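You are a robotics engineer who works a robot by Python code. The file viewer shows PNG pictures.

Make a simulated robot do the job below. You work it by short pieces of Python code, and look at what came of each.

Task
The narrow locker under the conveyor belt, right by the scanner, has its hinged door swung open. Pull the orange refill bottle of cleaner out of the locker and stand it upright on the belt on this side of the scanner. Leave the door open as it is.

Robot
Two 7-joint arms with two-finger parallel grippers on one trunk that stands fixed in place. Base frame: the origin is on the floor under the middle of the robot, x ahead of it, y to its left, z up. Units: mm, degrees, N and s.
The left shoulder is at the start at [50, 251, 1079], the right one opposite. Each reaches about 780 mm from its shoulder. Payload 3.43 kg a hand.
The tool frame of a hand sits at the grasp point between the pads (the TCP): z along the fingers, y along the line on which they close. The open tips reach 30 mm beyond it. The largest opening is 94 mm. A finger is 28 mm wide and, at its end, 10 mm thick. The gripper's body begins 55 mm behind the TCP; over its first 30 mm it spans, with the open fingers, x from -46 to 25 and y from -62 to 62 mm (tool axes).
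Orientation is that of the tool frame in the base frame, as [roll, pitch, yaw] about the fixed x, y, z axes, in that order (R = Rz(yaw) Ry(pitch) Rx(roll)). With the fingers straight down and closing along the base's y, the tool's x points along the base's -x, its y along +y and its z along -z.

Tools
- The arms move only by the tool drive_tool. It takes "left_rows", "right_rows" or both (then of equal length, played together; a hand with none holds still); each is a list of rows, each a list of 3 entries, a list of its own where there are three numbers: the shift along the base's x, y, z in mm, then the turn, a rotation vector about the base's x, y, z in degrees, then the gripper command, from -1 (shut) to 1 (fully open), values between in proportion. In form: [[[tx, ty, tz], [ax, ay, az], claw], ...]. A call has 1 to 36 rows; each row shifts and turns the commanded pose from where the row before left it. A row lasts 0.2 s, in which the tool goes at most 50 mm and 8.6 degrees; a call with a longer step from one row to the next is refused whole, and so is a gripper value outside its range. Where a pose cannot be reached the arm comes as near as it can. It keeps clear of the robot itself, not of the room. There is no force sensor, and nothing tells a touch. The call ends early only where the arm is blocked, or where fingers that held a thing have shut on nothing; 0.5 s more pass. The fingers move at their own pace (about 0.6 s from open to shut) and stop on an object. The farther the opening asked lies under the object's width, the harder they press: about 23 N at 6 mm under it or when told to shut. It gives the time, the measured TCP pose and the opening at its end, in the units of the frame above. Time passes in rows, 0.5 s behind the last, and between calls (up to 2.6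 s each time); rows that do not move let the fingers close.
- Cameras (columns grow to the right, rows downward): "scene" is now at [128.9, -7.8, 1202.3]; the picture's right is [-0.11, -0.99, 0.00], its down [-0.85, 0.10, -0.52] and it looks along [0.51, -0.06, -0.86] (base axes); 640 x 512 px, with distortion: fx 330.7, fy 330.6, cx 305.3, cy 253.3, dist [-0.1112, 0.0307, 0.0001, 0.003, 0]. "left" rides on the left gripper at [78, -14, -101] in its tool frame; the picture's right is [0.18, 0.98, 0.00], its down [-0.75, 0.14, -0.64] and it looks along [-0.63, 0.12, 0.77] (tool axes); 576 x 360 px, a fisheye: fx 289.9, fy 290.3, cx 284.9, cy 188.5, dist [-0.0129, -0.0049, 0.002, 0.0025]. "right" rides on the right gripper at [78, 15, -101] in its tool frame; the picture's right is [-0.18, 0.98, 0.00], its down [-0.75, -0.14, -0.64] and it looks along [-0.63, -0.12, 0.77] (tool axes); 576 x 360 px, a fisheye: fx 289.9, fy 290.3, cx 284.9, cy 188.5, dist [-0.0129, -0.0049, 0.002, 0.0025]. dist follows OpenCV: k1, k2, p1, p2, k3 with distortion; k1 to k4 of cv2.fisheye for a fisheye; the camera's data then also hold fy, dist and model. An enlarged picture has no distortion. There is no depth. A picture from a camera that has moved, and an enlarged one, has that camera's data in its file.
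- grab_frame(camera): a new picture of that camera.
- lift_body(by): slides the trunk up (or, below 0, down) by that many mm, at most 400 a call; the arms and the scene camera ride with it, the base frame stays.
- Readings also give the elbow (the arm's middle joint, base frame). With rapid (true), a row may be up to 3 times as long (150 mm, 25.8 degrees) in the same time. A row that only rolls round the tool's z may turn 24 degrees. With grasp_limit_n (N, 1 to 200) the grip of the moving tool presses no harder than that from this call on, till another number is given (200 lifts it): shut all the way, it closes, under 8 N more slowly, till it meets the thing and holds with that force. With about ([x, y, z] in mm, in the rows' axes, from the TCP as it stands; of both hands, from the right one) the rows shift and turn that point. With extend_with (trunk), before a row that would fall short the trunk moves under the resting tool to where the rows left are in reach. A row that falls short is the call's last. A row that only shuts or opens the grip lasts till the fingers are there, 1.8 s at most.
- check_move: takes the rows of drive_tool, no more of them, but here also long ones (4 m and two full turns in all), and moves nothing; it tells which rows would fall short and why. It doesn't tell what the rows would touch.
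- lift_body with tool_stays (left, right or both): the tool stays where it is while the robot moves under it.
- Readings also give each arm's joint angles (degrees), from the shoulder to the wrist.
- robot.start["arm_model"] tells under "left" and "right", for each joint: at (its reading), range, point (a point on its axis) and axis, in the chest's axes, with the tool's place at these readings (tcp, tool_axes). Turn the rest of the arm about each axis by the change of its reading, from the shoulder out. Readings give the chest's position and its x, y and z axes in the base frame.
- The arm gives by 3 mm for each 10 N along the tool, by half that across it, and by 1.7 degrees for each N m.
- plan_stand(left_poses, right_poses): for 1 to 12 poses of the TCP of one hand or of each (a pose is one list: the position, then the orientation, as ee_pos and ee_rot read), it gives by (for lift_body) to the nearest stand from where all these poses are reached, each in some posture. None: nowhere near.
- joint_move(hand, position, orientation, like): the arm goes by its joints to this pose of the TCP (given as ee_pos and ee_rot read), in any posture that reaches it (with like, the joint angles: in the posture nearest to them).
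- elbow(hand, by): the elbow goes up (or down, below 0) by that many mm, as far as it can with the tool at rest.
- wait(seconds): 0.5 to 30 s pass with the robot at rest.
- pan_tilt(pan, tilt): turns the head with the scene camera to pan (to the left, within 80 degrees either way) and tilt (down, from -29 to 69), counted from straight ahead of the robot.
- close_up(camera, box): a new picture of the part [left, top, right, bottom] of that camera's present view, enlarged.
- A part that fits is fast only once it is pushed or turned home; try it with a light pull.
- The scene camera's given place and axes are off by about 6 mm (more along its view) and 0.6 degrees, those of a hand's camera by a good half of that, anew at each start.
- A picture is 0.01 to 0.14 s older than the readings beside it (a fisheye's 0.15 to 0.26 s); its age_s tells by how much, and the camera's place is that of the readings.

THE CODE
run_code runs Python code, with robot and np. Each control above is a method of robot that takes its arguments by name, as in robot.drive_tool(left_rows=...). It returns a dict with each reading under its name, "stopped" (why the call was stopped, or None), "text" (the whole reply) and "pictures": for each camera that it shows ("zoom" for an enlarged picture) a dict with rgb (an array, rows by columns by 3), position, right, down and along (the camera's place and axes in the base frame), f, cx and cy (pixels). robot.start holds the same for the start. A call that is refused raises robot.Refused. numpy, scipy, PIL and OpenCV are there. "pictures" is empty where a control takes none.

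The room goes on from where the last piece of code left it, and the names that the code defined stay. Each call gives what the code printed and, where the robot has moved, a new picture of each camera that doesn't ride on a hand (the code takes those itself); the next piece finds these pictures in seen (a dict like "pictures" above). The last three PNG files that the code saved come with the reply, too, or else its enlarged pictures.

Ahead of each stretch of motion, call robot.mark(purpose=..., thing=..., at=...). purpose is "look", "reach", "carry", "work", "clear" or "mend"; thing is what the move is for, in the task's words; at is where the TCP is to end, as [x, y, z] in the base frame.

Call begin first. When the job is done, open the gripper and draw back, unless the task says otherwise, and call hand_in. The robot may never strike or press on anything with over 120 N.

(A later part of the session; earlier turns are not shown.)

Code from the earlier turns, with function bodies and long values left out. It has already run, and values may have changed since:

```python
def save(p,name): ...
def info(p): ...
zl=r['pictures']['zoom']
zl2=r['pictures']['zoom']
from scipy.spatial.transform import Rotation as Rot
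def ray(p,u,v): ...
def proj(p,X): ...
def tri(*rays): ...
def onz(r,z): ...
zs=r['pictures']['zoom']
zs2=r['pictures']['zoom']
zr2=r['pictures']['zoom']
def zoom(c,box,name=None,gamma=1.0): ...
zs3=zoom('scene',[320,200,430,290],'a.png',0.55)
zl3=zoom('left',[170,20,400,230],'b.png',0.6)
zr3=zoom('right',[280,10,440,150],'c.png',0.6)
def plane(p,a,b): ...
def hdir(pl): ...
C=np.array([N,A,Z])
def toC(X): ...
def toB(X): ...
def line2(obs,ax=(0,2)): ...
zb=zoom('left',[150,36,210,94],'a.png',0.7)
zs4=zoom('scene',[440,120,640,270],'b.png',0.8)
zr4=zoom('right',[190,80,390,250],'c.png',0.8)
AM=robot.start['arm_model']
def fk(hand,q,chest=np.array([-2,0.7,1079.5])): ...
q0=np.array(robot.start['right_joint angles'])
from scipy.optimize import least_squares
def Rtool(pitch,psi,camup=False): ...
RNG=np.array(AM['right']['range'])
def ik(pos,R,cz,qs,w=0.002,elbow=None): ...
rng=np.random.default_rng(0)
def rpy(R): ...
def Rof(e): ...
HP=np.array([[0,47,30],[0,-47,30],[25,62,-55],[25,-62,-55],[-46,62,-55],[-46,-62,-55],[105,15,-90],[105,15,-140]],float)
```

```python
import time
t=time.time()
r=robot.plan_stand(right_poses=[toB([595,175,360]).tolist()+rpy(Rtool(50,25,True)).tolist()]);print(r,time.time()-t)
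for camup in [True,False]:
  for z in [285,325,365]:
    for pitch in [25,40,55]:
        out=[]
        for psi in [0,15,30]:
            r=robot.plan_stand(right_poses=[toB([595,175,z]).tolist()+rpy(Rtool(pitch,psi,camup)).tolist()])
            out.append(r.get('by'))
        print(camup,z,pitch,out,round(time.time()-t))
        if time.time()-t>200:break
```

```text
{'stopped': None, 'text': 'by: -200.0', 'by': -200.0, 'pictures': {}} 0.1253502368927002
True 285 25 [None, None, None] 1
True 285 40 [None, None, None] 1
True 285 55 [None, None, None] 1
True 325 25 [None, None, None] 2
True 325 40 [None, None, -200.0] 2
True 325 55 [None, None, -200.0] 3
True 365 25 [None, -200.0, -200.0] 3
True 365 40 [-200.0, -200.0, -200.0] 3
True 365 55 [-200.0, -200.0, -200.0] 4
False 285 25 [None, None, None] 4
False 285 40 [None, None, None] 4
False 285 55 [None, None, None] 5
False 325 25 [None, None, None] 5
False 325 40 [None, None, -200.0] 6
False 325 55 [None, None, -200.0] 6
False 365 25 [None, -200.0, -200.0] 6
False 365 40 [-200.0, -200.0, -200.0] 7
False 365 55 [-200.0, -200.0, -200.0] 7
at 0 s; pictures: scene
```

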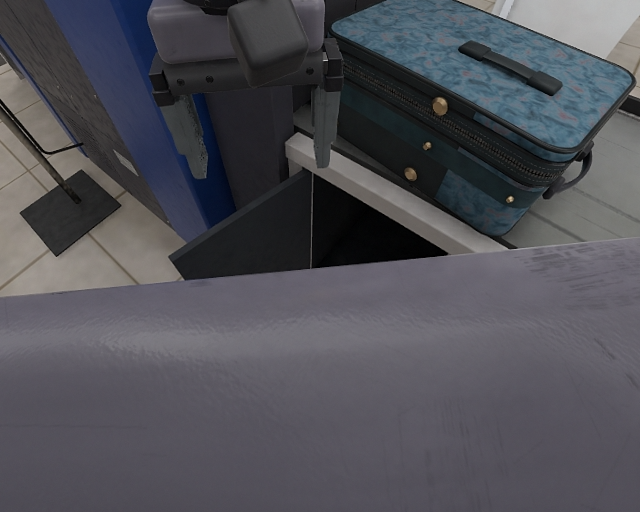

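```python
def boxd(p,lo,hi):
    lo=np.array(lo);hi=np.array(hi)
    d=np.maximum(lo-p,p-hi)
    return np.linalg.norm(np.maximum(d,0),axis=-1)+np.minimum(d.max(axis=-1),0)
OBS={'suit':([505,-45,755],[820,420,1000]),'belt':([482,-2000,712],[1100,405,765]),'post':([486,25,0],[526,65,715]),'panel':([495,-2000,0],[1100,45,715]),
     'post2':([486,362,0],[1100,405,715]),'floor':([520,45,0],[1100,380,118]),'door':([165,385,90],[490,460,705]),'scanner':([330,440,0],[1100,900,1500])}
HP=np.array([[14,57,30],[14,-57,30],[-14,57,30],[-14,-57,30],[25,62,-55],[25,-62,-55],[-46,62,-55],[-46,-62,-55],[100,40,-85],[100,-10,-85],[120,40,-120],[120,-10,-120],[80,15,-150],[-46,50,-130],[-46,-50,-130]],float)
def armpts(q,cz):
    p,R,pts=fk('right',q,np.array([-2,.7,cz]))
    h=p+HP@R.T
    arm=np.array([pts[3]+(pts[5]-pts[3])*s for s in np.linspace(0,1,5)]+[(pts[1]+pts[3])/2])
    return np.vstack([h,arm]),np.r_[np.zeros(len(h)),np.full(len(arm),50.)],p,R,pts
def clear(q,cz):
    X,rad,p,R,pts=armpts(q,cz);Xc=X@C.T
    d={k:(boxd(Xc,*v)-rad).min() for k,v in OBS.items()}
    dz=cz-1079.5
    d['lhand']=(boxd(X,[225,-70,990+dz],[390,60,1260+dz])-rad).min()
    d['chest']=(boxd(X,[-100,-150,700+dz],[185,150,1150+dz])-rad).min()
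    return d
Rpre=Rtool(30,48,True);ppre=toB([400,190,745])
qpre,e=ik(ppre,Rpre,1079.5,np.array([0,15,-35,105,-43,-55,-125.]),0.0001,toB([290,-200,790]));print(qpre,e,clear(qpre,1079.5))
def bez(c1,c2,s):return (1-s)**3*q0+3*s*(1-s)**2*c1+3*s*s*(1-s)*c2+s**3*qpre
SS=np.linspace(0,1,17)
def cost(x):
    Q=[bez(x[:7],x[7:],s) for s in SS];res=[];prev=None
    for q in Q:
        d=clear(q,1079.5);p,R,_=fk('right',q)
        res+= [3*max(0,(25 if k=='chest' else 50)-v) for k,v in d.items()]
        res+=list(5*np.maximum(0,q-(RNG[:,1]-10)))+list(5*np.maximum(0,RNG[:,0]+10-q))
        if prev is not None:
            res+=list(p-prev[0])+list(2.5*Rot.from_matrix(R@prev[1].T).as_rotvec(degrees=True))+list(2.0*(q-prev[2]))
        prev=(p,R,q)
    return np.array(res)
sol=least_squares(cost,np.r_[q0+(qpre-q0)/3,q0+(qpre-q0)*2/3],max_nfev=40)
for s in np.linspace(0,1,11):
    q=bez(sol.x[:7],sol.x[7:],s);p,R,pts=fk('right',q);d=clear(q,1079.5);k=min(d,key=d.get)
    print(round(s,1),q.round(0),toC(p),(C@R[:,2]).round(2),'el',toC(pts[3]),k,round(d[k]),round(d['suit']))
```

```text
[  -3.62   23.33  -38.5   119.95  -27.31  -58.24 -129.13] 0.010050604682634339 {'suit': np.float64(42.56597870343755), 'belt': np.float64(17.572317741443044), 'post': np.float64(94.2167035742373), 'panel': np.float64(110.3108912134097), 'post2': np.float64(154.8831541399443), 'floor': np.float64(603.3818887901655), 'door': np.float64(137.44964422460745), 'scanner': np.float64(187.34102315074827), 'lhand': np.float64(108.9283537709967), 'chest': np.float64(10.063432500434097)}
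0.0 [  39.   99.   -9.  128.  -65.  109. -142.] [ 463.3  -91.1 1035.1] [ 0. -0. -1.] el [ 413.3 -357.2 1124.8] suit 73 73
0.1 [  32.  110.  -14.  132.  -57.   89. -135.] [ 431.9  -68.3 1002.6] [-0.13  0.08 -0.99] el [ 388.6 -364.4 1170.3] suit 68 68
0.2 [  26.  115.  -21.  136.  -50.   71. -130.] [399.7 -43.  968.7] [-0.28  0.21 -0.93] el [ 381.2 -359.3 1193.8] suit 52 52
0.3 [  21.  115.  -29.  138.  -43.   54. -128.] [373.7 -15.  940.5] [-0.41  0.39 -0.83] el [ 387.7 -353.3 1195.1] suit 62 62
0.4 [  17.  111.  -36.  140.  -37.   38. -128.] [358.2  15.3 917.1] [-0.45  0.58 -0.68] el [ 403.2 -349.9 1174.9] suit 41 41
0.5 [  14.  103.  -43.  140.  -32.   23. -129.] [352.2  46.5 893.4] [-0.4   0.74 -0.53] el [ 421.1 -347.3 1134.1] suit 41 41
0.6 [  11.   91.  -49.  139.  -28.    8. -131.] [350.7  78.8 865.8] [-0.29  0.86 -0.41] el [ 433.6 -341.4 1074.6] suit 51 51
0.7 [   8.   77.  -52.  136.  -26.   -7. -132.] [350.1 114.2 835.8] [-0.13  0.93 -0.34] el [ 431.9 -327.3 1000.9] chest 60 72
0.8 [   5.   61.  -51.  132.  -24.  -23. -133.] [353.1 152.8 807.9] [ 0.08  0.95 -0.31] el [ 408.5 -301.7  922.1] chest 65 83
0.9 [   1.   43.  -47.  127.  -25.  -40. -132.] [368.8 186.  782.3] [ 0.33  0.88 -0.35] el [ 359.1 -264.4  850.9] chest 19 72
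1.0 [  -4.   23.  -39.  120.  -27.  -58. -129.] [400. 190. 745.] [ 0.58  0.64 -0.5 ] el [ 286.  -218.3  800.9] chest 10 43
at 0 s; pictures: none, as the robot has not moved
```

```python
from scipy.spatial.transform import Slerp, RotationSpline
from scipy.interpolate import CubicSpline
def rows_from(poses,p0,R0,g):
    rows=[];p=np.array(p0,float);R=R0
    for i,(pp,RR) in enumerate(poses):
        rows.append([(pp-p).tolist(),Rot.from_matrix(RR@R.T).as_rotvec(degrees=True).tolist(),float(g[i] if hasattr(g,'__len__') else g)]);p=pp;R=RR
    return rows
def resample(dense,step=40,turn=7.5,ease=True):
    d=[0]
    for (p,R),(p2,R2) in zip(dense[:-1],dense[1:]):
        d.append(d[-1]+max(np.linalg.norm(p2-p)/step,np.degrees(Rot.from_matrix(R2@R.T).magnitude())/turn,1e-6))
    d=np.array(d);n=max(2,int(np.ceil(d[-1]+(1.4 if ease else 0))))
    w=np.ones(n)
    if ease and n>=4:w[0]=w[-1]=.45;w[1]=w[-2]=.85
    u=np.minimum(np.cumsum(w)/w.sum()*d[-1],d[-1])
    P=np.array([p for p,_ in dense]);sl=Slerp(d,Rot.from_matrix(np.array([R for _,R in dense])))
    return [(np.array([np.interp(x,d,P[:,k]) for k in range(3)]),sl(x).as_matrix()) for x in u]
def track(poses,q,cz,show=3):
    for i,(p,R) in enumerate(poses):
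        q,e=ik(p,R,cz,q,0.02)
        d=clear(q,cz);d.pop('chest');k=min(d,key=d.get)
        if i%show==0 or i==len(poses)-1:print(i,q.round(0),round(e,1),toC(p),'el',toC(fk('right',q,np.array([-2,.7,cz]))[2][3]),k,round(d[k]))
    return q
Rpre=Rtool(35,50,True);ppre=toB([385,185,715])
qpre,e=ik(ppre,Rpre,1079.5,np.array([0,25,-40,110,-30,-45,-125.]),0.0001,toB([320,-200,800]));print(qpre,e,{k:round(v) for k,v in clear(qpre,1079.5).items()})
def cost(x):
    Q=[bez(x[:7],x[7:],s) for s in SS];res=[];prev=None
    for q in Q:
        d=clear(q,1079.5);p,R,_=fk('right',q)
        res+= [3*max(0,{'chest':10,'belt':30}.get(k,40)-v) for k,v in d.items()]
        res+=list(5*np.maximum(0,q-(RNG[:,1]-10)))+list(5*np.maximum(0,RNG[:,0]+10-q))+[10*max(0,q[1]-99)]
        if prev is not None:
            res+=list(p-prev[0])+list(2.5*Rot.from_matrix(R@prev[1].T).as_rotvec(degrees=True))+list(2.0*(q-prev[2]))
        prev=(p,R,q)
    return np.array(res)
sol=least_squares(cost,np.r_[q0+(qpre-q0)/3,q0+(qpre-q0)*2/3],max_nfev=40)
pS=np.array(robot.start['right_ee_pos']);RS=Rof(robot.start['right_ee_rot'])
dense=[fk('right',bez(sol.x[:7],sol.x[7:],s))[:2] for s in np.linspace(0,1,61)]
dense[0]=(pS,RS)
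poses1=resample(dense,40,7.5);print(len(poses1))
q=track(poses1,q0,1079.5)
later=[(toB([530,162,335+285]),Rtool(30,14,True)),(toB([595,175,295+285]),Rtool(30,10,True))]
print(robot.check_move(right_rows=rows_from(poses1,pS,RS,1))['text'])
print(robot.check_move(right_rows=rows_from(poses1+later,pS,RS,1)))
```

```text
[   1.04   28.82  -46.83  117.68  -23.84  -60.98 -122.5 ] 0.01127434755317983 {'suit': 72, 'belt': 32, 'post': 103, 'panel': 118, 'post2': 169, 'floor': 574, 'door': 138, 'scanner': 193, 'lhand': 126, 'chest': 13}
27
0 [  39.   98.  -10.  129.  -64.  106. -139.] 0.0 [ 456.3  -81.6 1033.3] el [ 413.9 -356.9 1123.4] suit 67
3 [  40.   98.  -17.  134.  -58.   87. -122.] 0.0 [ 413.4  -26.2 1005.5] el [ 417. -355. 1118.] suit 46
6 [  36.   97.  -27.  137.  -55.   66. -113.] 0.0 [376.2  19.5 969.2] el [ 420.8 -352.1 1113.2] suit 52
9 [  29.   95.  -37.  139.  -52.   44. -110.] 0.0 [352.3  56.4 936.4] el [ 427.8 -346.6 1100.3] suit 37
12 [  22.   91.  -46.  139.  -49.   22. -109.] 0.0 [345.2  86.8 902.8] el [ 435.4 -339.3 1073.7] suit 33
15 [  12.   82.  -51.  137.  -46.    1. -111.] 0.0 [353.4 110.2 861.5] el [ 436.8 -330.7 1027.4] suit 57
18 [   8.   70.  -57.  133.  -43.  -21. -113.] 0.0 [368.5 127.8 812.1] el [ 426.1 -315.8  966.2] belt 63
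21 [   6.   56.  -59.  128.  -37.  -41. -115.] 0.0 [381.3 146.7 763.7] el [ 401.1 -286.2  899.7] belt 36
24 [   8.   40.  -58.  121.  -28.  -58. -114.] 0.0 [386.4 172.2 726.7] el [ 369.2 -238.3  845.2] belt 30
26 [   9.   34.  -56.  118.  -23.  -64. -113.] 0.0 [385. 185. 715.] el [ 356.  -214.   828.6] belt 32
every row is in reach
{'stopped': None, 'text': 'every row is in reach', 'every row is in reach': '', 'pictures': {}}
at 0 s; pictures: scene
```

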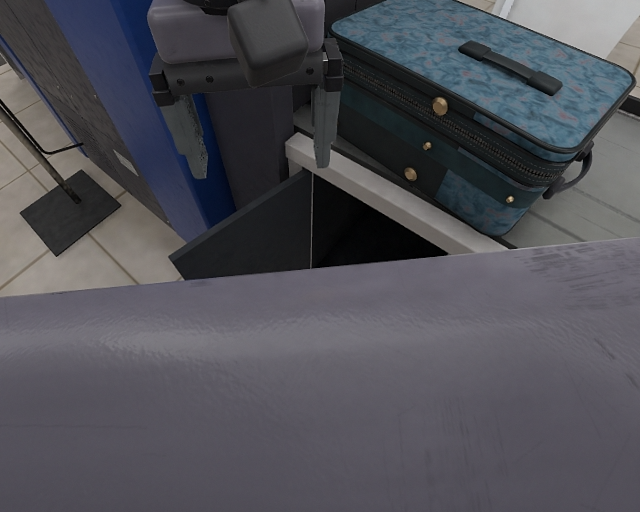

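```python
zbelt0=zoom('right',[50,20,230,200]);zbelt1=zoom('right',[150,20,330,170])
robot.mark(purpose='reach',thing='orange refill bottle of cleaner',at=ppre.round(1).tolist())
st=robot.drive_tool(right_rows=rows_from(poses1,pS,RS,1))
def show(st):
    print(st['text']);q=np.array(st['right_joint angles']);cz=st['chest position'][2]
    print('tcp C',toC(st['right_ee_pos']),'elbow C',toC(st['right_elbow']),{k:round(v) for k,v in clear(q,cz).items()})
show(st)
R1=robot.grab_frame(camera='right')['pictures']['right'];save(R1,'a.png')
L1=zoom('left',[40,0,400,240],'b.png')
```

```text
time_s: 5.8
left_ee_pos: [340.8, -4.3, 1023.2]
left_ee_rot: [-179.9, 0.0, 180.0]
left_width: 93.9
left_joint angles: [112.0, 10.2, -87.0, 99.4, -67.5, 93.1, -89.7]
left_elbow: [327.4, 284.9, 1189.8]
right_ee_pos: [401.5, -143.4, 714.4]
right_ee_rot: [-179.7, -54.7, 4.6]
right_width: 93.8
right_joint angles: [15.9, 37.6, -64.8, 118.1, -21.5, -67.1, -106.7]
right_elbow: [125.5, -417.4, 842.3]
right joints allow a turn about the tool's z of: [130.0, -130.0]
trunk travel left (down, up): [-294.0, 138.0]
chest position: [-1.9, 0.7, 1079.2]
chest axes: [[1.0, 0.0, -0.0001], [0.0, 1.0, -0.0001], [0.0001, 0.0001, 1.0]]
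head pan, tilt: [-6.4, 58.9]
tcp C [384.3 184.5 714.4] elbow C [ 385.  -204.4  842.3] {'suit': 73, 'belt': 34, 'post': 104, 'panel': 118, 'post2': 171, 'floor': 574, 'door': 140, 'scanner': 195, 'lhand': 126, 'chest': 11}
at 6 s; pictures: scene, a.png, b.png
```

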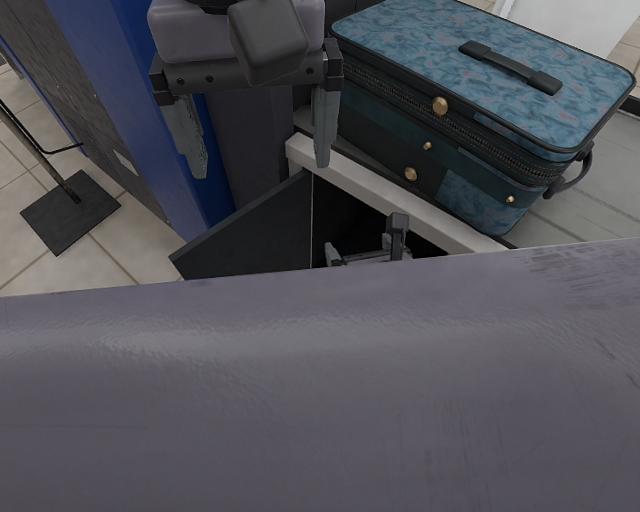

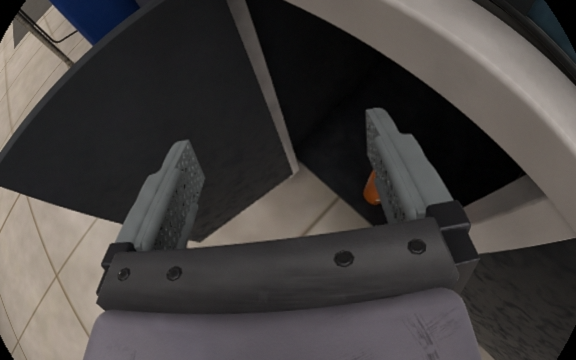

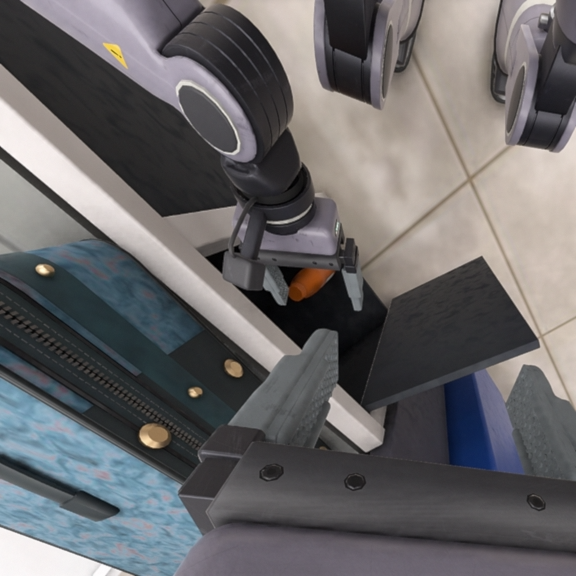

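```python
zR1=zoom('right',[330,0,576,260],'a.png',0.7)
zL1=zoom('left',[100,0,260,110],'b.png',0.8)
zL2=zoom('left',[0,0,330,60],'c.png',0.8)
print(toC(zR1['position']))
for z,pts in [(zR1,[[483,150,714],[483,150,750],[528,150,750],[534,150,760],[597,174,120],[597,174,385]]),(zL2,[toC(st['right_elbow'])])]:
    for x in pts:print(x,proj(z,toB(x)))
```

```text
[374.  145.8 836.4]
[483, 150, 714] [254.3  390.47]
[483, 150, 750] [301.28 334.5 ]
[528, 150, 750] [367.03 262.82]
[534, 150, 760] [402.85 221.83]
[597, 174, 120] [169.91 480.96]
[597, 174, 385] [192.68 448.26]
[ 385.  -204.4  842.3] [-594.53 -516.06]
at 6 s; pictures: a.png, b.png, c.png
```

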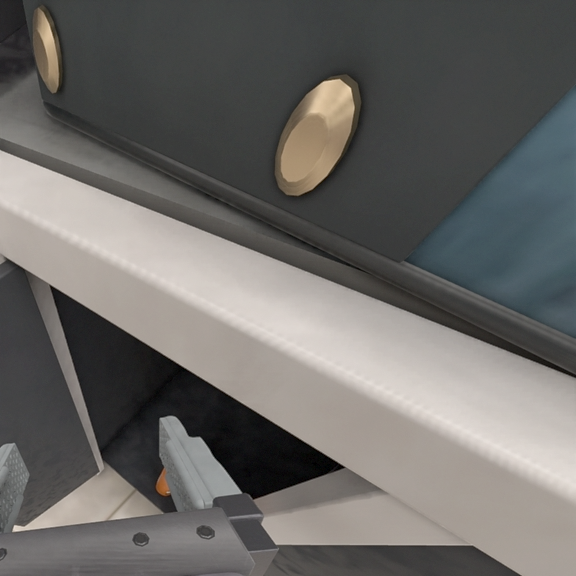

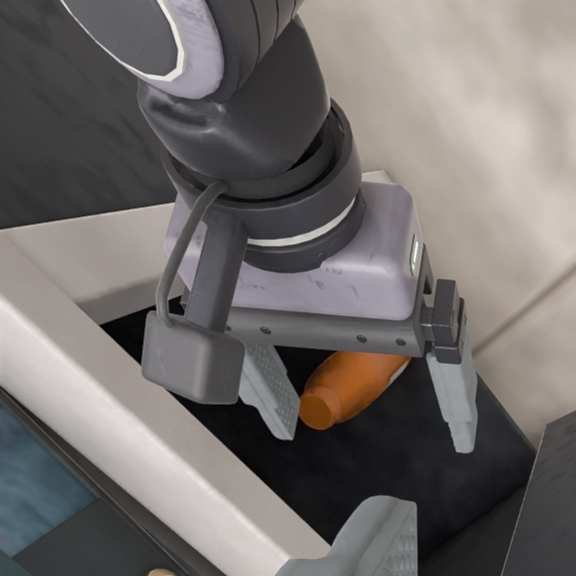

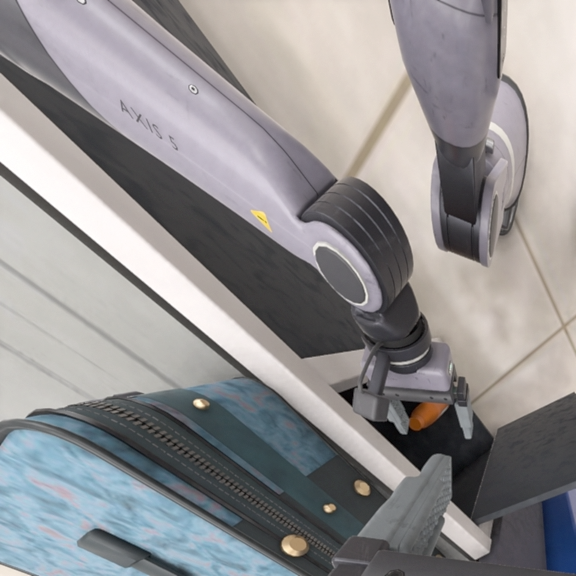

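```python
print('rail outer bottom',line2([(zr3,(100,327)),(zl,(150,441)),(zs3,(435,123)),(zR1,(254,410))]))
print('rail inner top',line2([(zr2,(400,351)),(zl2,(134,261)),(zs,(503,207)),(zR1,(367,296))]))
print('belt edge',line2([(zs4,(215,407)),(zr4,(220,97)),(zR1,(170,200))]),line2([(zr4,(220,97)),(zR1,(170,200))]))
print('streak',line2([(zs4,(350,352)),(zr4,(100,202)),(zL2,(90,327))]))
X,e=tri(ray(zR1,303,148),ray(zl2,234,368),ray(zs2,173,316));print('stud2',toC(X),e)
X,e=tri(ray(zR1,402,262),ray(zs2,219,360));print('seam',toC(X),e)
X,e=tri(ray(zR1,103,466),ray(zr3,275,370));print('post2 foot',toC(X),e)
print('floor front',line2([(zl,(447,307)),(zr3,(224,345)),(zR1,(136,488))]))
# forearm outer silhouette
for uv in [(0,75),(100,150),(200,225)]:print(toC(onz(ray(zL2,*uv),835)))
# camera housing corners in the tool frame
pT=np.array(st['right_ee_pos']);RT=Rof(st['right_ee_rot'])
for x in [[78,15,-101],[25,0,-55],[25,62,-55],[25,-62,-55],[100,15,-85],[120,15,-120]]:print(x,proj(zL1,pT+RT@np.array(x,float)))
```

```text
rail outer bottom (array([483. , 708.1]), [0.1, -0.2, -4.1, 4.3])
rail inner top (array([533.6, 740.1]), [1.7, -0.8, -3.5, 2.8])
belt edge (array([541.4, 743.1]), [-5.0, 2.0, 3.2]) (array([540.4, 740. ]), [0.0, -0.0])
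streak (array([623. , 755.4]), [-1.7, -0.1, 1.7])
stud2 [542.7 199.  770.5] [3.5, 7.4, 8.3]
seam [551.6 143.5 742.9] [4.7, 4.7]
post2 foot [525.6 423.  -52.1] [3.8, 3.8]
floor front (array([520.5, 109.1]), [-3.0, -5.7, 8.8])
[397.8 -97.4 835. ]
[386.4 -58.8 835. ]
[372.  -10.5 835. ]
[78, 15, -101] [226.23 377.69]
[25, 0, -55] [331.13 355.72]
[25, 62, -55] [195.22 341.07]
[25, -62, -55] [463.91 370.03]
[100, 15, -85] [234.34 452.37]
[120, 15, -120] [173.06 441.29]
at 6 s; pictures: none, as the robot has not moved
```

```python
robot.mark(purpose='reach',thing='orange refill bottle of cleaner',at=(pT+[0,0,-272]).round(1).tolist())
st=robot.lift_body(by=-272);show(st)
R2=robot.grab_frame(camera='right')['pictures']['right'];save(R2,'a.png')
L2=robot.grab_frame(camera='left')['pictures']['left'];save(L2,'b.png')
zL3=zoom('left',[0,0,400,100],'c.png',0.8)
```

```text
time_s: 9.7
left_ee_pos: [342.1, -2.6, 751.4]
left_ee_rot: [-179.9, 0.0, 180.0]
left_width: 93.9
left_joint angles: [112.0, 10.2, -86.9, 99.3, -67.5, 93.1, -89.7]
left_elbow: [325.4, 289.1, 917.7]
right_ee_pos: [401.0, -143.4, 442.0]
right_ee_rot: [-179.8, -54.8, 4.8]
right_width: 93.8
right_joint angles: [15.0, 37.2, -63.8, 118.3, -21.7, -67.0, -107.6]
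right_elbow: [123.2, -415.9, 568.1]
trunk travel left (down, up): [-22.0, 410.0]
chest position: [0.3, -0.2, 805.9]
chest axes: [[1.0, 0.0, 0.0], [0.0, 1.0, 0.0], [0.0, 0.0, 1.0]]
head pan, tilt: [-6.4, 58.9]
tcp C [384.  184.2 442. ] elbow C [ 382.3 -205.   568.1] {'suit': 182, 'belt': 126, 'post': 94, 'panel': 64, 'post2': 172, 'floor': 307, 'door': 139, 'scanner': 194, 'lhand': 125, 'chest': 11}
at 10 s; pictures: scene, a.png, b.png, c.png
```

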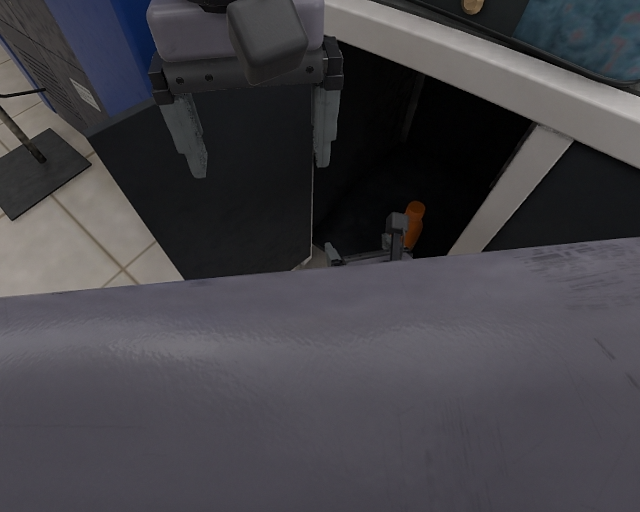

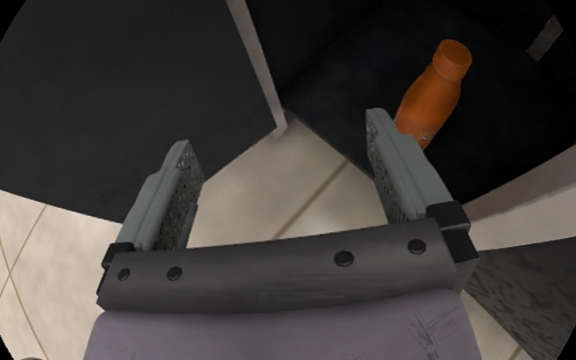

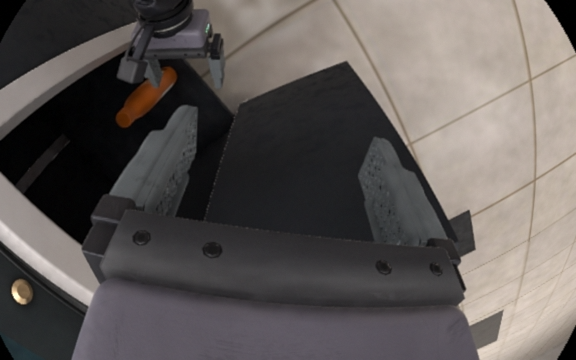

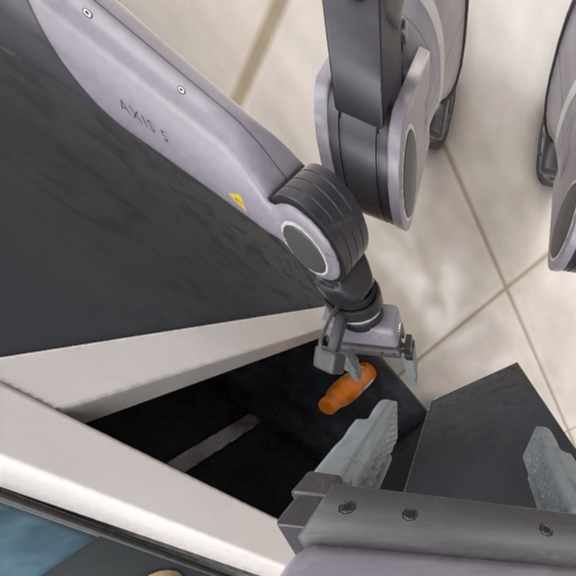

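```python
bR=zoom('right',[370,25,500,165],'a.png',0.7)
bL=zoom('left',[105,55,190,140],'b.png',0.7)
bS=zoom('scene',[360,180,470,270],'c.png',0.7)
```

```text
at 10 s; pictures: a.png, b.png, c.png
```

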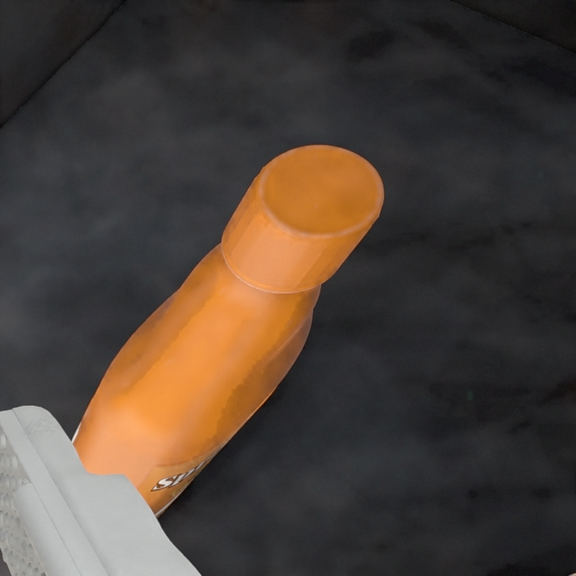

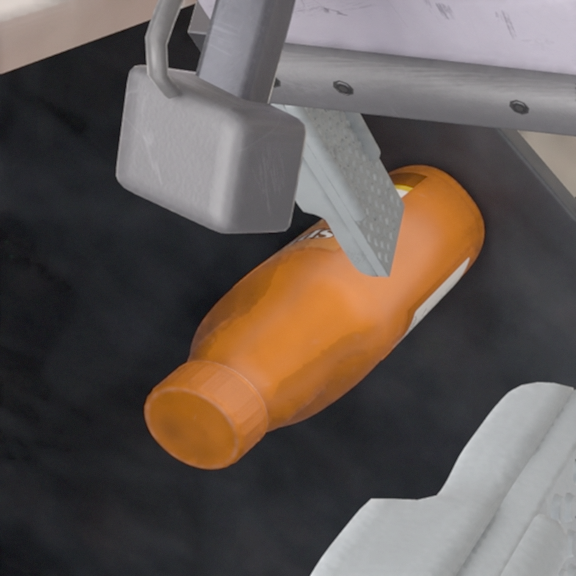

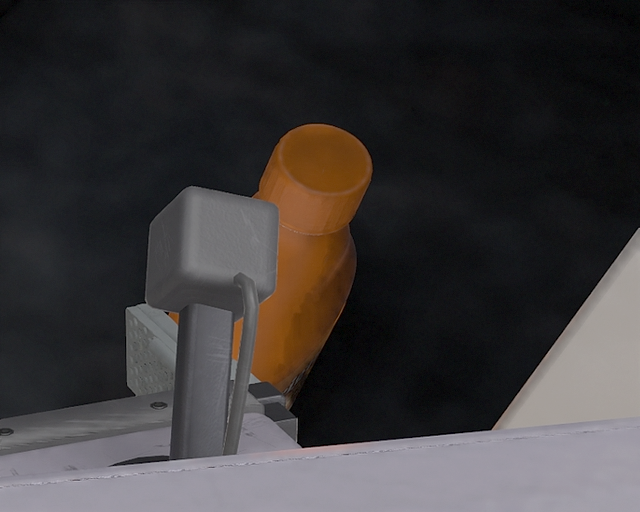

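```python
cR=ray(bR,322,190);cL=ray(bL,190,428);cL0=ray(zb,197,415);cS=ray(bS,324,159)
for nm,rs in {'all':(cR,cL,cL0,cS),'LL':(cL,cL0),'RL0':(cR,cL0),'RL':(cR,cL),'SL0':(cS,cL0)}.items():
    X,e=tri(*rs);print(nm,toC(X),e)
X,e=tri(ray(bL,428,177),ray(zb,416,168));print('label corner',toC(X),e)
X,e=tri(ray(bL,469,258),ray(zb,463,268));print('label corner2',toC(X),e)
print('base front',line2([(bL,(462,188)),(zb,(452,180))]))
print('floor front',line2([(bL,(540,172)),(zb,(490,106))]),line2([(R2,(320,137)),(zR1,(136,488)),(zr3,(224,345))]))
zt=toC(tri(cR,cL,cL0,cS)[0])[2]
for uv in [(261,190),(383,195),(322,145),(322,235)]:print('capR',toC(onz(ray(bR,*uv),zt)))
def onn(r,n):
    o,d=r;o=C@o;d=C@d;return (o+d*(n-o[0])/d[0]).round(1)
nb=toC(tri(cR,cL,cL0,cS)[0])[0]
for uv in [(190,358),(200,325),(230,290),(275,253),(310,228),(392,174),(270,430),(305,420),(345,393),(385,357),(425,315),(478,255)]:print(uv,onn(ray(bL,*uv),nb))
print('post',[onn(ray(R2,*uv),n) for uv,n in [((520,178),524),((520,250),488)]])
```

```text
all [615.3 177.7 350.2] [5.6, 3.8, 5.1, 9.4]
LL [627.3 173.7 333.1] [0.5, 0.5]
RL0 [625.5 176.3 334.4] [3.3, 3.3]
RL [618.  176.3 342. ] [2.6, 2.6]
SL0 [600.8 177.5 376.9] [4.9, 4.9]
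label corner [588.1 158.2  80.3] [1.2, 1.2]
label corner2 [594.2 200.8  99.4] [1.1, 1.1]
base front (array([580.2,  73.5]), [0.0, -0.0])
floor front (array([560.9,  17.8]), [-0.0, 0.0]) (array([530.3,  43.4]), [-2.3, 6.2, -4.0])
capR [596.6 191.4 350.2]
capR [615.4 162.  350.2]
capR [621.4 187.  350.2]
capR [592.9 167.4 350.2]
(190, 358) [615.3 155.  312.3]
(200, 325) [615.3 147.7 290. ]
(230, 290) [615.3 144.  254.7]
(275, 253) [615.3 143.  205.6]
(310, 228) [615.3 143.3 165.5]
(392, 174) [615.3 146.1  58.1]
(270, 430) [615.3 194.9 312.7]
(305, 420) [615.3 201.8 289.6]
(345, 393) [615.3 205.8 251.5]
(385, 357) [615.3 207.5 203.1]
(425, 315) [615.3 207.3 143.8]
(478, 255) [615.3 205.6  47.7]
post [array([524. ,  65.2, 364.8]), array([488. ,  18.2, 341.1])]
at 10 s; pictures: none, as the robot has not moved
```

```python
OBS['floor']=([520,45,0],[1100,380,80])
def cur(st):return np.array(st['right_ee_pos']),Rof(st['right_ee_rot']),np.array(st['right_joint angles']),st['chest position'][2]
def spline(keys,p0=None,R0=None):
    # keys: n,a,z,pitch,psi
    K=np.array(keys,float);t=np.r_[0,np.cumsum(np.linalg.norm(np.diff(K*[1,1,1,2,2],axis=0),axis=1))]
    from scipy.interpolate import PchipInterpolator
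    f=PchipInterpolator(t,K);D=[(toB(k[:3]),Rtool(k[3],k[4],True)) for k in f(np.linspace(0,t[-1],80))]
    return D
p,R,q,cz=cur(st)
k0=list(toC(p))+[35,50]
poses2=resample(spline([k0,[470,178,375,37,18],[556,171,307,38,5]]),35,6.5)
g=(toB([619,176,258]),Rtool(38,5,True))
track(poses2+[g],q,cz,2)
print(robot.check_move(right_rows=rows_from(poses2+[g],p,R,1))['text'])
track(poses2+[g],q,cz-20,2)
X,e=tri(ray(bR,130,420),ray(bL,385,300),ray(zb,385,290));print(toC(X),e)
```

```text
0 [  15.   36.  -63.  117.  -23.  -68. -106.] 0.0 [389.4 183.8 437.8] el [ 376.4 -203.2  564.8] panel 69
2 [  14.   31.  -60.  110.  -25.  -74. -101.] 0.0 [414.1 182.1 418.7] el [ 362.1 -186.9  552.2] post 78
4 [ 15.  26. -57. 100. -27. -77. -95.] 0.0 [447.8 179.7 392.4] el [ 350.4 -165.1  542.8] post 61
6 [ 18.  21. -53.  84. -27. -75. -88.] 0.0 [496.9 175.9 353.9] el [ 346.2 -136.9  539.7] post 44
8 [ 22.  17. -51.  66. -26. -68. -83.] 0.0 [544.4 172.  316.2] el [ 348.4 -106.1  543.2] post 39
10 [ 40.   1. -56.   9. -33. -37. -64.] 0.6 [619. 176. 258.] el [343.9   9.8 585.7] post 26
every row is in reach
0 [  16.   36.  -62.  120.  -21.  -71. -108.] 0.0 [389.4 183.8 437.8] el [ 381.2 -202.1  547.9] panel 64
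2 [  15.   32.  -60.  113.  -24.  -77. -103.] 0.0 [414.1 182.1 418.7] el [ 367.3 -186.3  535.3] post 78
4 [ 16.  27. -57. 103. -25. -80. -97.] 0.0 [447.8 179.7 392.4] el [ 355.9 -165.9  525.9] post 61
6 [ 18.  22. -53.  88. -25. -78. -90.] 0.0 [496.9 175.9 353.9] el [ 351.8 -140.7  522.5] post 44
8 [ 22.  19. -51.  72. -25. -71. -85.] 0.0 [544.4 172.  316.2] el [ 353.9 -113.9  525.2] post 39
10 [ 34.  10. -51.  33. -28. -48. -76.] 0.0 [619. 176. 258.] el [360.1 -40.7 547.8] post 14
[574.1 185.6 236.9] [2.9, 3.7, 1.6]
at 10 s; pictures: scene
```

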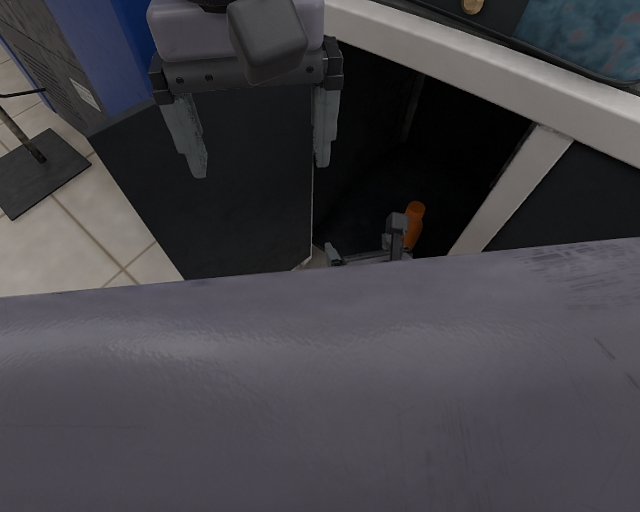

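```python
robot.mark(purpose='reach',thing='orange refill bottle of cleaner',at=g[0].round(1).tolist())
st=robot.drive_tool(right_rows=rows_from(poses2,p,R,1));show(st)
R3=robot.grab_frame(camera='right')['pictures']['right'];save(R3,'a.png')
bR3=zoom('right',[170,0,400,230],'b.png',0.7)
zL4=zoom('left',[40,0,260,130],'c.png',0.8)
```

```text
time_s: 12.4
left_ee_pos: [341.3, -2.4, 752.3]
left_ee_rot: [-179.9, 0.0, 180.0]
left_width: 93.9
left_joint angles: [111.9, 10.2, -87.0, 99.4, -67.6, 93.1, -89.7]
left_elbow: [327.1, 282.8, 918.7]
right_ee_pos: [513.2, -274.7, 307.3]
right_ee_rot: [179.9, -52.0, -40.3]
right_width: 93.8
right_joint angles: [25.7, 17.5, -55.7, 62.1, -23.3, -66.8, -78.8]
right_elbow: [184.3, -324.7, 549.2]
right joints allow a turn about the tool's z of: [90.0, -140.0]
trunk travel left (down, up): [-22.0, 410.0]
chest position: [0.3, -0.2, 805.8]
chest axes: [[1.0, 0.0, -0.0001], [0.0, 1.0, -0.0001], [0.0001, 0.0001, 1.0]]
head pan, tilt: [-6.4, 58.9]
tcp C [556.2 171.6 307.3] elbow C [360.4 -97.4 549.2] {'suit': 194, 'belt': 149, 'post': 38, 'panel': 58, 'post2': 132, 'floor': 198, 'door': 158, 'scanner': 210, 'lhand': 196, 'chest': 87}
at 12 s; pictures: scene, a.png, b.png, c.png
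```

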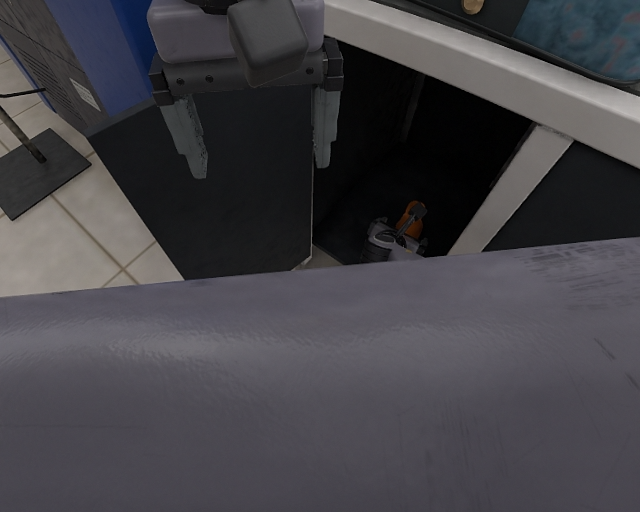

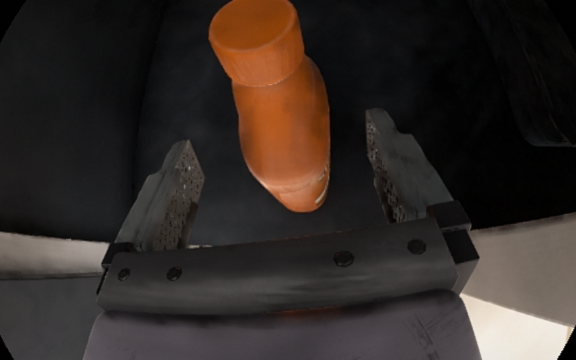

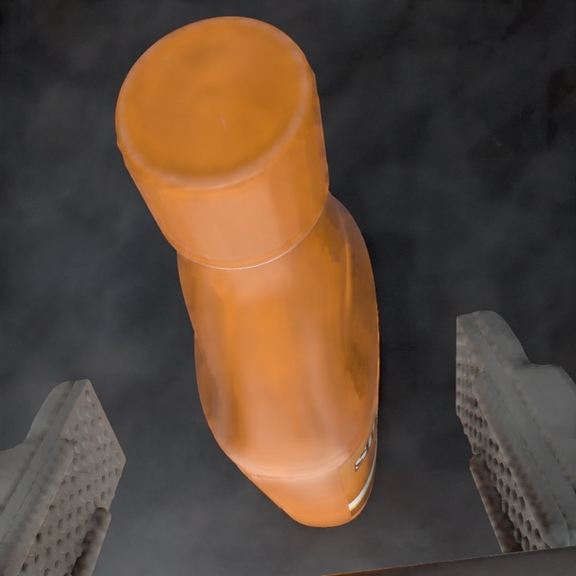

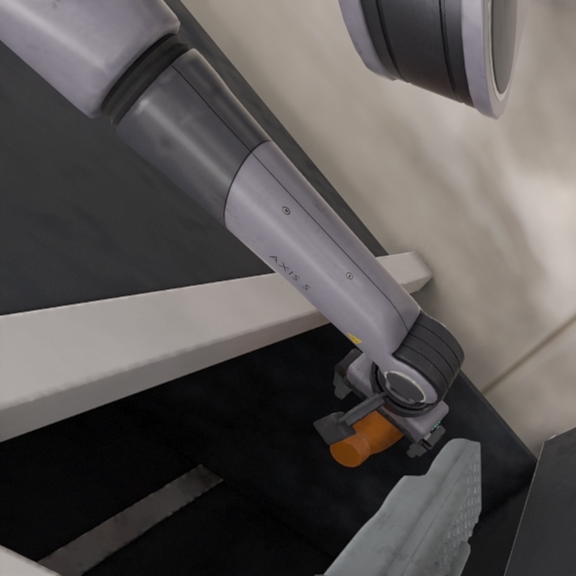

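```python
print(toC(bR3['position']))
cR3=ray(bR3,214,97)
for nm,rs in {'RR':(cR,cR3),'all':(cR,cR3,cL,cL0),'R3L':(cR3,cL),'R3L0':(cR3,cL0)}.items():
    X,e=tri(*rs);print(nm,toC(X),e)
# cap circle fit: radius must agree in both right-camera views
def circ(p,uvs,z):
    P=np.array([toC(onz(ray(p,*uv),z))[:2] for uv in uvs])
    s=least_squares(lambda x:np.linalg.norm(P-x[:2],axis=1)-x[2],np.r_[P.mean(0),17]);return s.x.round(1),np.abs(s.fun).max().round(1)
for z in [325,335,345,355]:
    print(z,circ(bR3,[(116,120),(140,58),(220,16),(285,38),(310,90),(280,155),(205,186),(140,168)],z),circ(bR,[(261,190),(280,157),(322,145),(365,161),(383,195),(365,224),(322,235),(280,220)],z),circ(bL,[(145,412),(175,388),(215,403),(236,440),(210,469),(165,450)],z))
X,e=tri(ray(bR3,351,519),ray(bL,428,177),ray(zb,416,168));print('label corner',toC(X),e)
print('base front',line2([(bR3,(325,527)),(bL,(462,188)),(zb,(452,180))]),line2([(bR3,(325,527)),(zR1,(163,495))]))
print('floor front',line2([(R3,(200,246)),(R2,(320,137))]),line2([(R3,(200,246)),(R2,(320,137)),(bL,(540,172)),(zb,(490,106))]))
print('floor/wall',line2([(R3,(140,130)),(R2,(315,60)),(zl3,(146,291)),(zs3,(143,199))],(1,2)))
for uv,z in [((178,260),290),((350,215),290),((196,350),250),((379,320),250),((215,435),220),((285,478),215),((365,435),220)]:print(uv,toC(onz(ray(bR3,*uv),z)))
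X,e=tri(ray(zL4,432,278),ray(zr3,106,192));print('foot',toC(X),e, toC(onz(ray(zL4,432,278),0)))
for z in [250,300,350]:print('knee',toC(onz(ray(zL4,500,115),z)),toC(onz(ray(zL4,370,70),z)))
fR3=zoom('right',[0,150,260,300],'a.png',0.6)
```

```text
[526.2 154.3 432.1]
RR [623.7 179.5 337.4] [1.9, 1.9]
all [619.9 176.1 342.3] [3.7, 2.7, 1.9, 3.7]
R3L [607.  174.7 356.6] [0.8, 0.8]
R3L0 [618.2 175.4 347.1] [2.7, 2.7]
325 (array([639. , 184.4,  22.8]), np.float64(0.5)) (array([634.6, 181. ,  19.3]), np.float64(0.6)) (array([633.8, 174.8,  18.8]), np.float64(0.5))
335 (array([628.5, 181.6,  20.7]), np.float64(0.5)) (array([623.7, 179.5,  18.5]), np.float64(0.6)) (array([625.6, 174.8,  18.4]), np.float64(0.5))
345 (array([618. , 178.8,  18.6]), np.float64(0.4)) (array([612.7, 178.1,  17.7]), np.float64(0.6)) (array([617.3, 174.8,  18.1]), np.float64(0.5))
355 (array([607.4, 176. ,  16.4]), np.float64(0.4)) (array([601.7, 176.6,  16.9]), np.float64(0.5)) (array([609. , 174.8,  17.7]), np.float64(0.5))
label corner [569.1 160.4 122.9] [2.8, 2.3, 3.9]
base front (array([568.2, 100.8]), [0.6, 1.3, -1.9]) (array([583.2, -23.9]), [-0.0, 0.0])
floor front (array([531.3,  48.1]), [-0.0, 0.0]) (array([529.9,  86.4]), [-0.9, 10.0, -1.1, -8.1])
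floor/wall (array([431.7,  85.1]), [0.7, 1.2, 7.2, -9.0])
(178, 260) [622.8 203.9 290. ]
(350, 215) [630.7 154.3 290. ]
(196, 350) [613.7 210.8 250. ]
(379, 320) [618.7 146.6 250. ]
(215, 435) [591.2 212.2 220. ]
(285, 478) [573.3 185.4 215. ]
(365, 435) [587.1 153.4 220. ]
foot [490.6  64.4   5.3] [4.2, 4.2] [495.8  66.4   0. ]
knee [246.4  46.4 250. ] [328.4 -44.2 250. ]
knee [242.5  57.1 300. ] [317.6 -26.  300. ]
knee [238.5  67.7 350. ] [306.9  -7.8 350. ]
at 12 s; pictures: a.png
```

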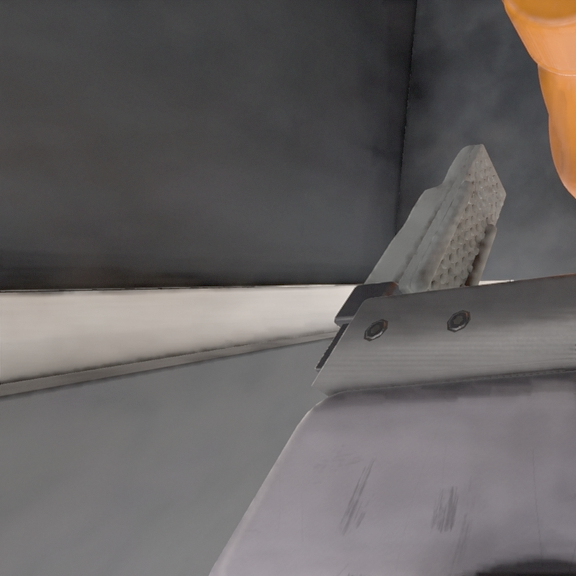

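```python
p,R,q,cz=cur(st)
poses3=resample(spline([[556,171,307,38,5],[611,177.5,263,38,3]]),22,5)
track(poses3,q,cz,1)
rows=rows_from(poses3,*poses2[-1],1)
r=robot.check_move(right_rows=rows);print(r['text'])
if r['text'].startswith('every'):
    robot.mark(purpose='reach',thing='orange refill bottle of cleaner',at=poses3[-1][0].round(1).tolist())
    st=robot.drive_tool(right_rows=rows);show(st)
    R4=robot.grab_frame(camera='right')['pictures']['right'];save(R4,'a.png')
    zL5=zoom('left',[80,30,220,150],'b.png',0.7)
```

```text
0 [ 27.  17. -56.  58. -23. -64. -78.] 0.0 [562.9 171.8 301.5] el [359.9 -90.9 552. ] post 39
1 [ 29.  15. -56.  52. -24. -61. -77.] 0.0 [575.9 173.3 291.1] el [359.6 -77.3 554.9] post 35
2 [ 31.  12. -56.  42. -25. -55. -74.] 0.0 [591.1 175.2 278.9] el [358.1 -56.7 560.2] post 29
3 [ 35.   8. -56.  30. -26. -50. -71.] 0.0 [604.1 176.7 268.5] el [354.4 -31.7 568.2] post 28
4 [ 38.   4. -57.  20. -27. -45. -68.] 0.0 [611.  177.5 263. ] el [349.3  -9.6 576.7] post 30
every row is in reach
time_s: 13.8
left_ee_pos: [341.3, -2.5, 752.3]
left_ee_rot: [-179.9, 0.0, 180.0]
left_width: 93.9
left_joint angles: [111.9, 10.2, -87.0, 99.4, -67.6, 93.1, -89.7]
left_elbow: [327.1, 282.8, 918.7]
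right_ee_pos: [559.4, -309.9, 263.3]
right_ee_rot: [179.9, -52.1, -42.4]
right_width: 93.8
right_joint angles: [37.8, 3.7, -57.1, 19.5, -27.9, -45.1, -67.6]
right_elbow: [241.2, -253.5, 577.8]
right joints allow a turn about the tool's z of: [240.0, -110.0]
trunk travel left (down, up): [-22.0, 410.0]
chest position: [0.2, -0.2, 805.8]
chest axes: [[1.0, -0.0001, 0.0001], [0.0001, 1.0, 0.0], [-0.0001, 0.0, 1.0]]
head pan, tilt: [-6.4, 58.9]
tcp C [613.8 179.6 263.3] elbow C [349.8  -6.9 577.8] {'suit': 186, 'belt': 140, 'post': 32, 'panel': 48, 'post2': 122, 'floor': 154, 'door': 154, 'scanner': 200, 'lhand': 151, 'chest': 52}
at 14 s; pictures: scene, a.png, b.png
```

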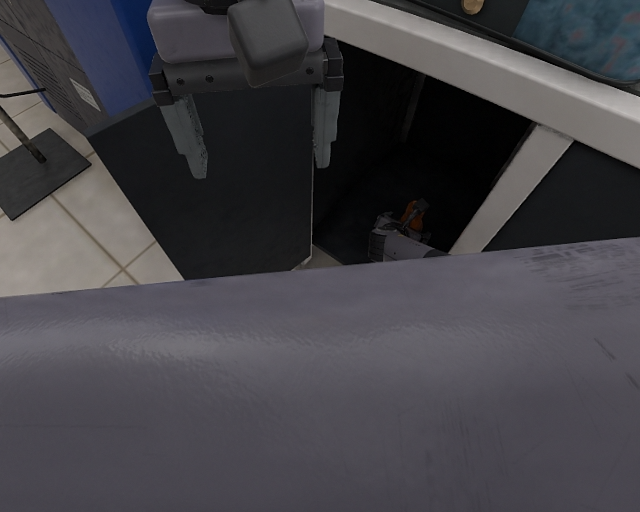

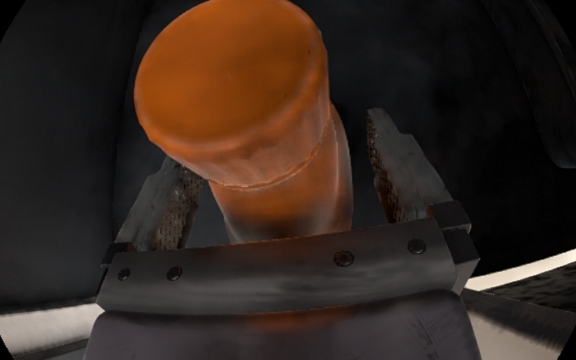

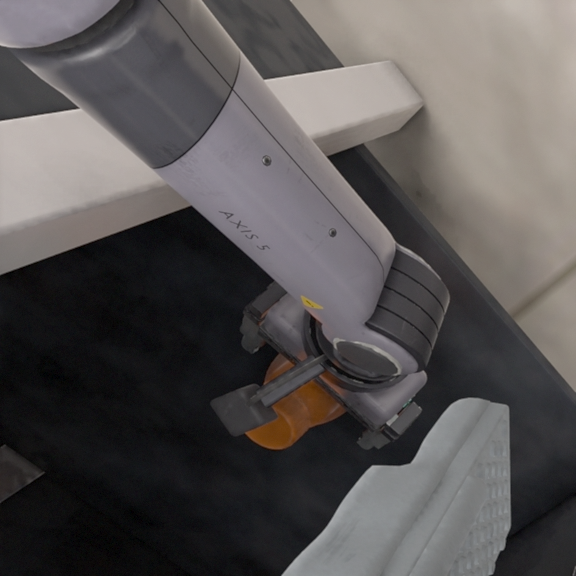

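```python
for z in [345,349,353]:print(z,circ(R4,[(135,88),(150,45),(200,5),(290,5),(315,45),(290,105),(220,145),(160,135)],z))
robot.mark(purpose='reach',thing='orange refill bottle of cleaner',at=list(st['right_ee_pos']))
st=robot.drive_tool(right_rows=[[[0,0,0],[0,0,0],-1]]);show(st)
R5=robot.grab_frame(camera='right')['pictures']['right'];save(R5,'a.png')
zL6=zoom('left',[80,30,220,150],'b.png',0.7)
stG=st
```

```text
345 (array([618.4, 179.7,  19.4]), np.float64(0.4))
349 (array([614.9, 178.1,  17.6]), np.float64(0.3))
353 (array([611.4, 176.5,  15.8]), np.float64(0.3))
time_s: 15.2
left_ee_pos: [341.3, -2.5, 752.2]
left_ee_rot: [-179.9, 0.0, 180.0]
left_width: 93.9
left_joint angles: [111.9, 10.2, -87.0, 99.4, -67.6, 93.1, -89.7]
left_elbow: [327.1, 282.8, 918.7]
right_ee_pos: [559.2, -310.3, 263.1]
right_ee_rot: [179.2, -52.0, -41.9]
right_width: 64.9
right_joint angles: [37.9, 3.5, -57.0, 19.0, -27.8, -45.1, -67.9]
right_elbow: [243.5, -252.3, 578.0]
right joints allow a turn about the tool's z of: [240.0, -110.0]
trunk travel left (down, up): [-22.0, 410.0]
chest position: [0.3, -0.2, 805.7]
chest axes: [[1.0, 0.0, 0.0], [0.0, 1.0, 0.0], [0.0, 0.0, 1.0]]
head pan, tilt: [-6.4, 58.9]
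tcp C [613.9 179.2 263.1] elbow C [350.6  -4.4 578. ] {'suit': 186, 'belt': 140, 'post': 32, 'panel': 49, 'post2': 123, 'floor': 153, 'door': 155, 'scanner': 201, 'lhand': 150, 'chest': 51}
at 15 s; pictures: scene, a.png, b.png
```

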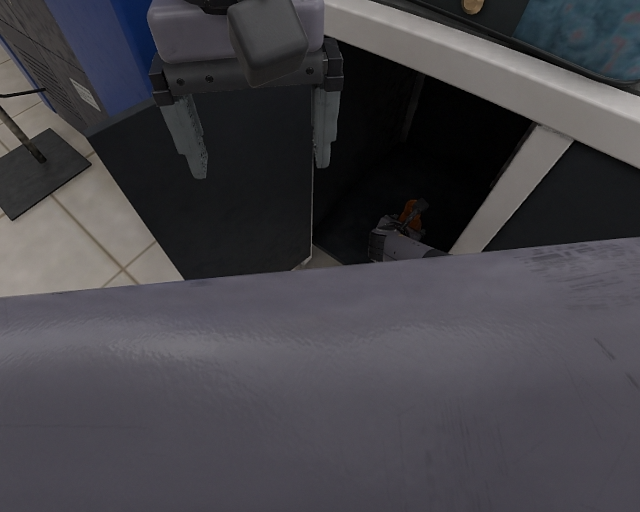

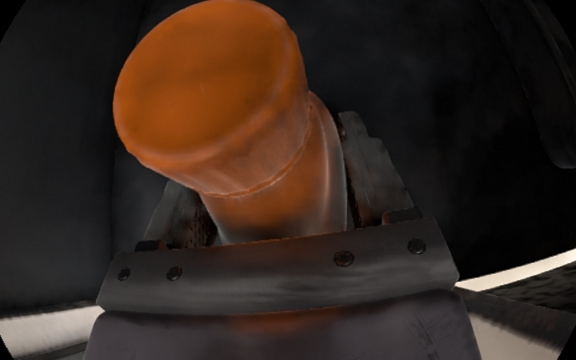

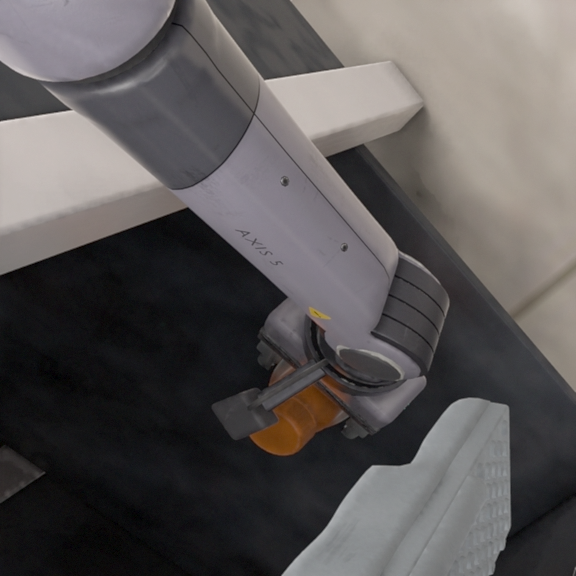

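```python
robot.mark(purpose='carry',thing='orange refill bottle of cleaner',at=toB([390,170,560]).round(1).tolist())
rows=[[toB(d).tolist(),[0,0,0],-1] for d in [[0,0,6],[-3,0,11],[-7,-1,11]]]
st=robot.drive_tool(right_rows=rows);show(st)
R6=robot.grab_frame(camera='right')['pictures']['right'];save(R6,'a.png')
zL7=zoom('left',[80,30,220,150],'b.png',0.7)
```

```text
time_s: 16.8
left_ee_pos: [341.2, -2.4, 752.3]
left_ee_rot: [-179.9, 0.0, 180.0]
left_width: 93.9
left_joint angles: [111.9, 10.2, -87.0, 99.4, -67.6, 93.1, -89.7]
left_elbow: [327.1, 282.8, 918.7]
right_ee_pos: [548.3, -303.5, 293.7]
right_ee_rot: [179.3, -52.4, -41.6]
right_width: 56.3
right_joint angles: [31.8, 12.9, -54.6, 44.4, -23.5, -57.5, -76.9]
right_elbow: [213.9, -303.4, 564.7]
right joints allow a turn about the tool's z of: [120.0, -110.0]
trunk travel left (down, up): [-22.0, 410.0]
chest position: [0.2, -0.1, 805.8]
chest axes: [[1.0, 0.0, 0.0002], [0.0, 1.0, -0.0002], [-0.0002, 0.0002, 1.0]]
head pan, tilt: [-6.4, 58.9]
tcp C [601.4 176.3 293.7] elbow C [366.1 -61.4 564.7] {'suit': 186, 'belt': 141, 'post': 24, 'panel': 39, 'post2': 126, 'floor': 182, 'door': 156, 'scanner': 204, 'lhand': 179, 'chest': 76}
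at 17 s; pictures: scene, a.png, b.png
```

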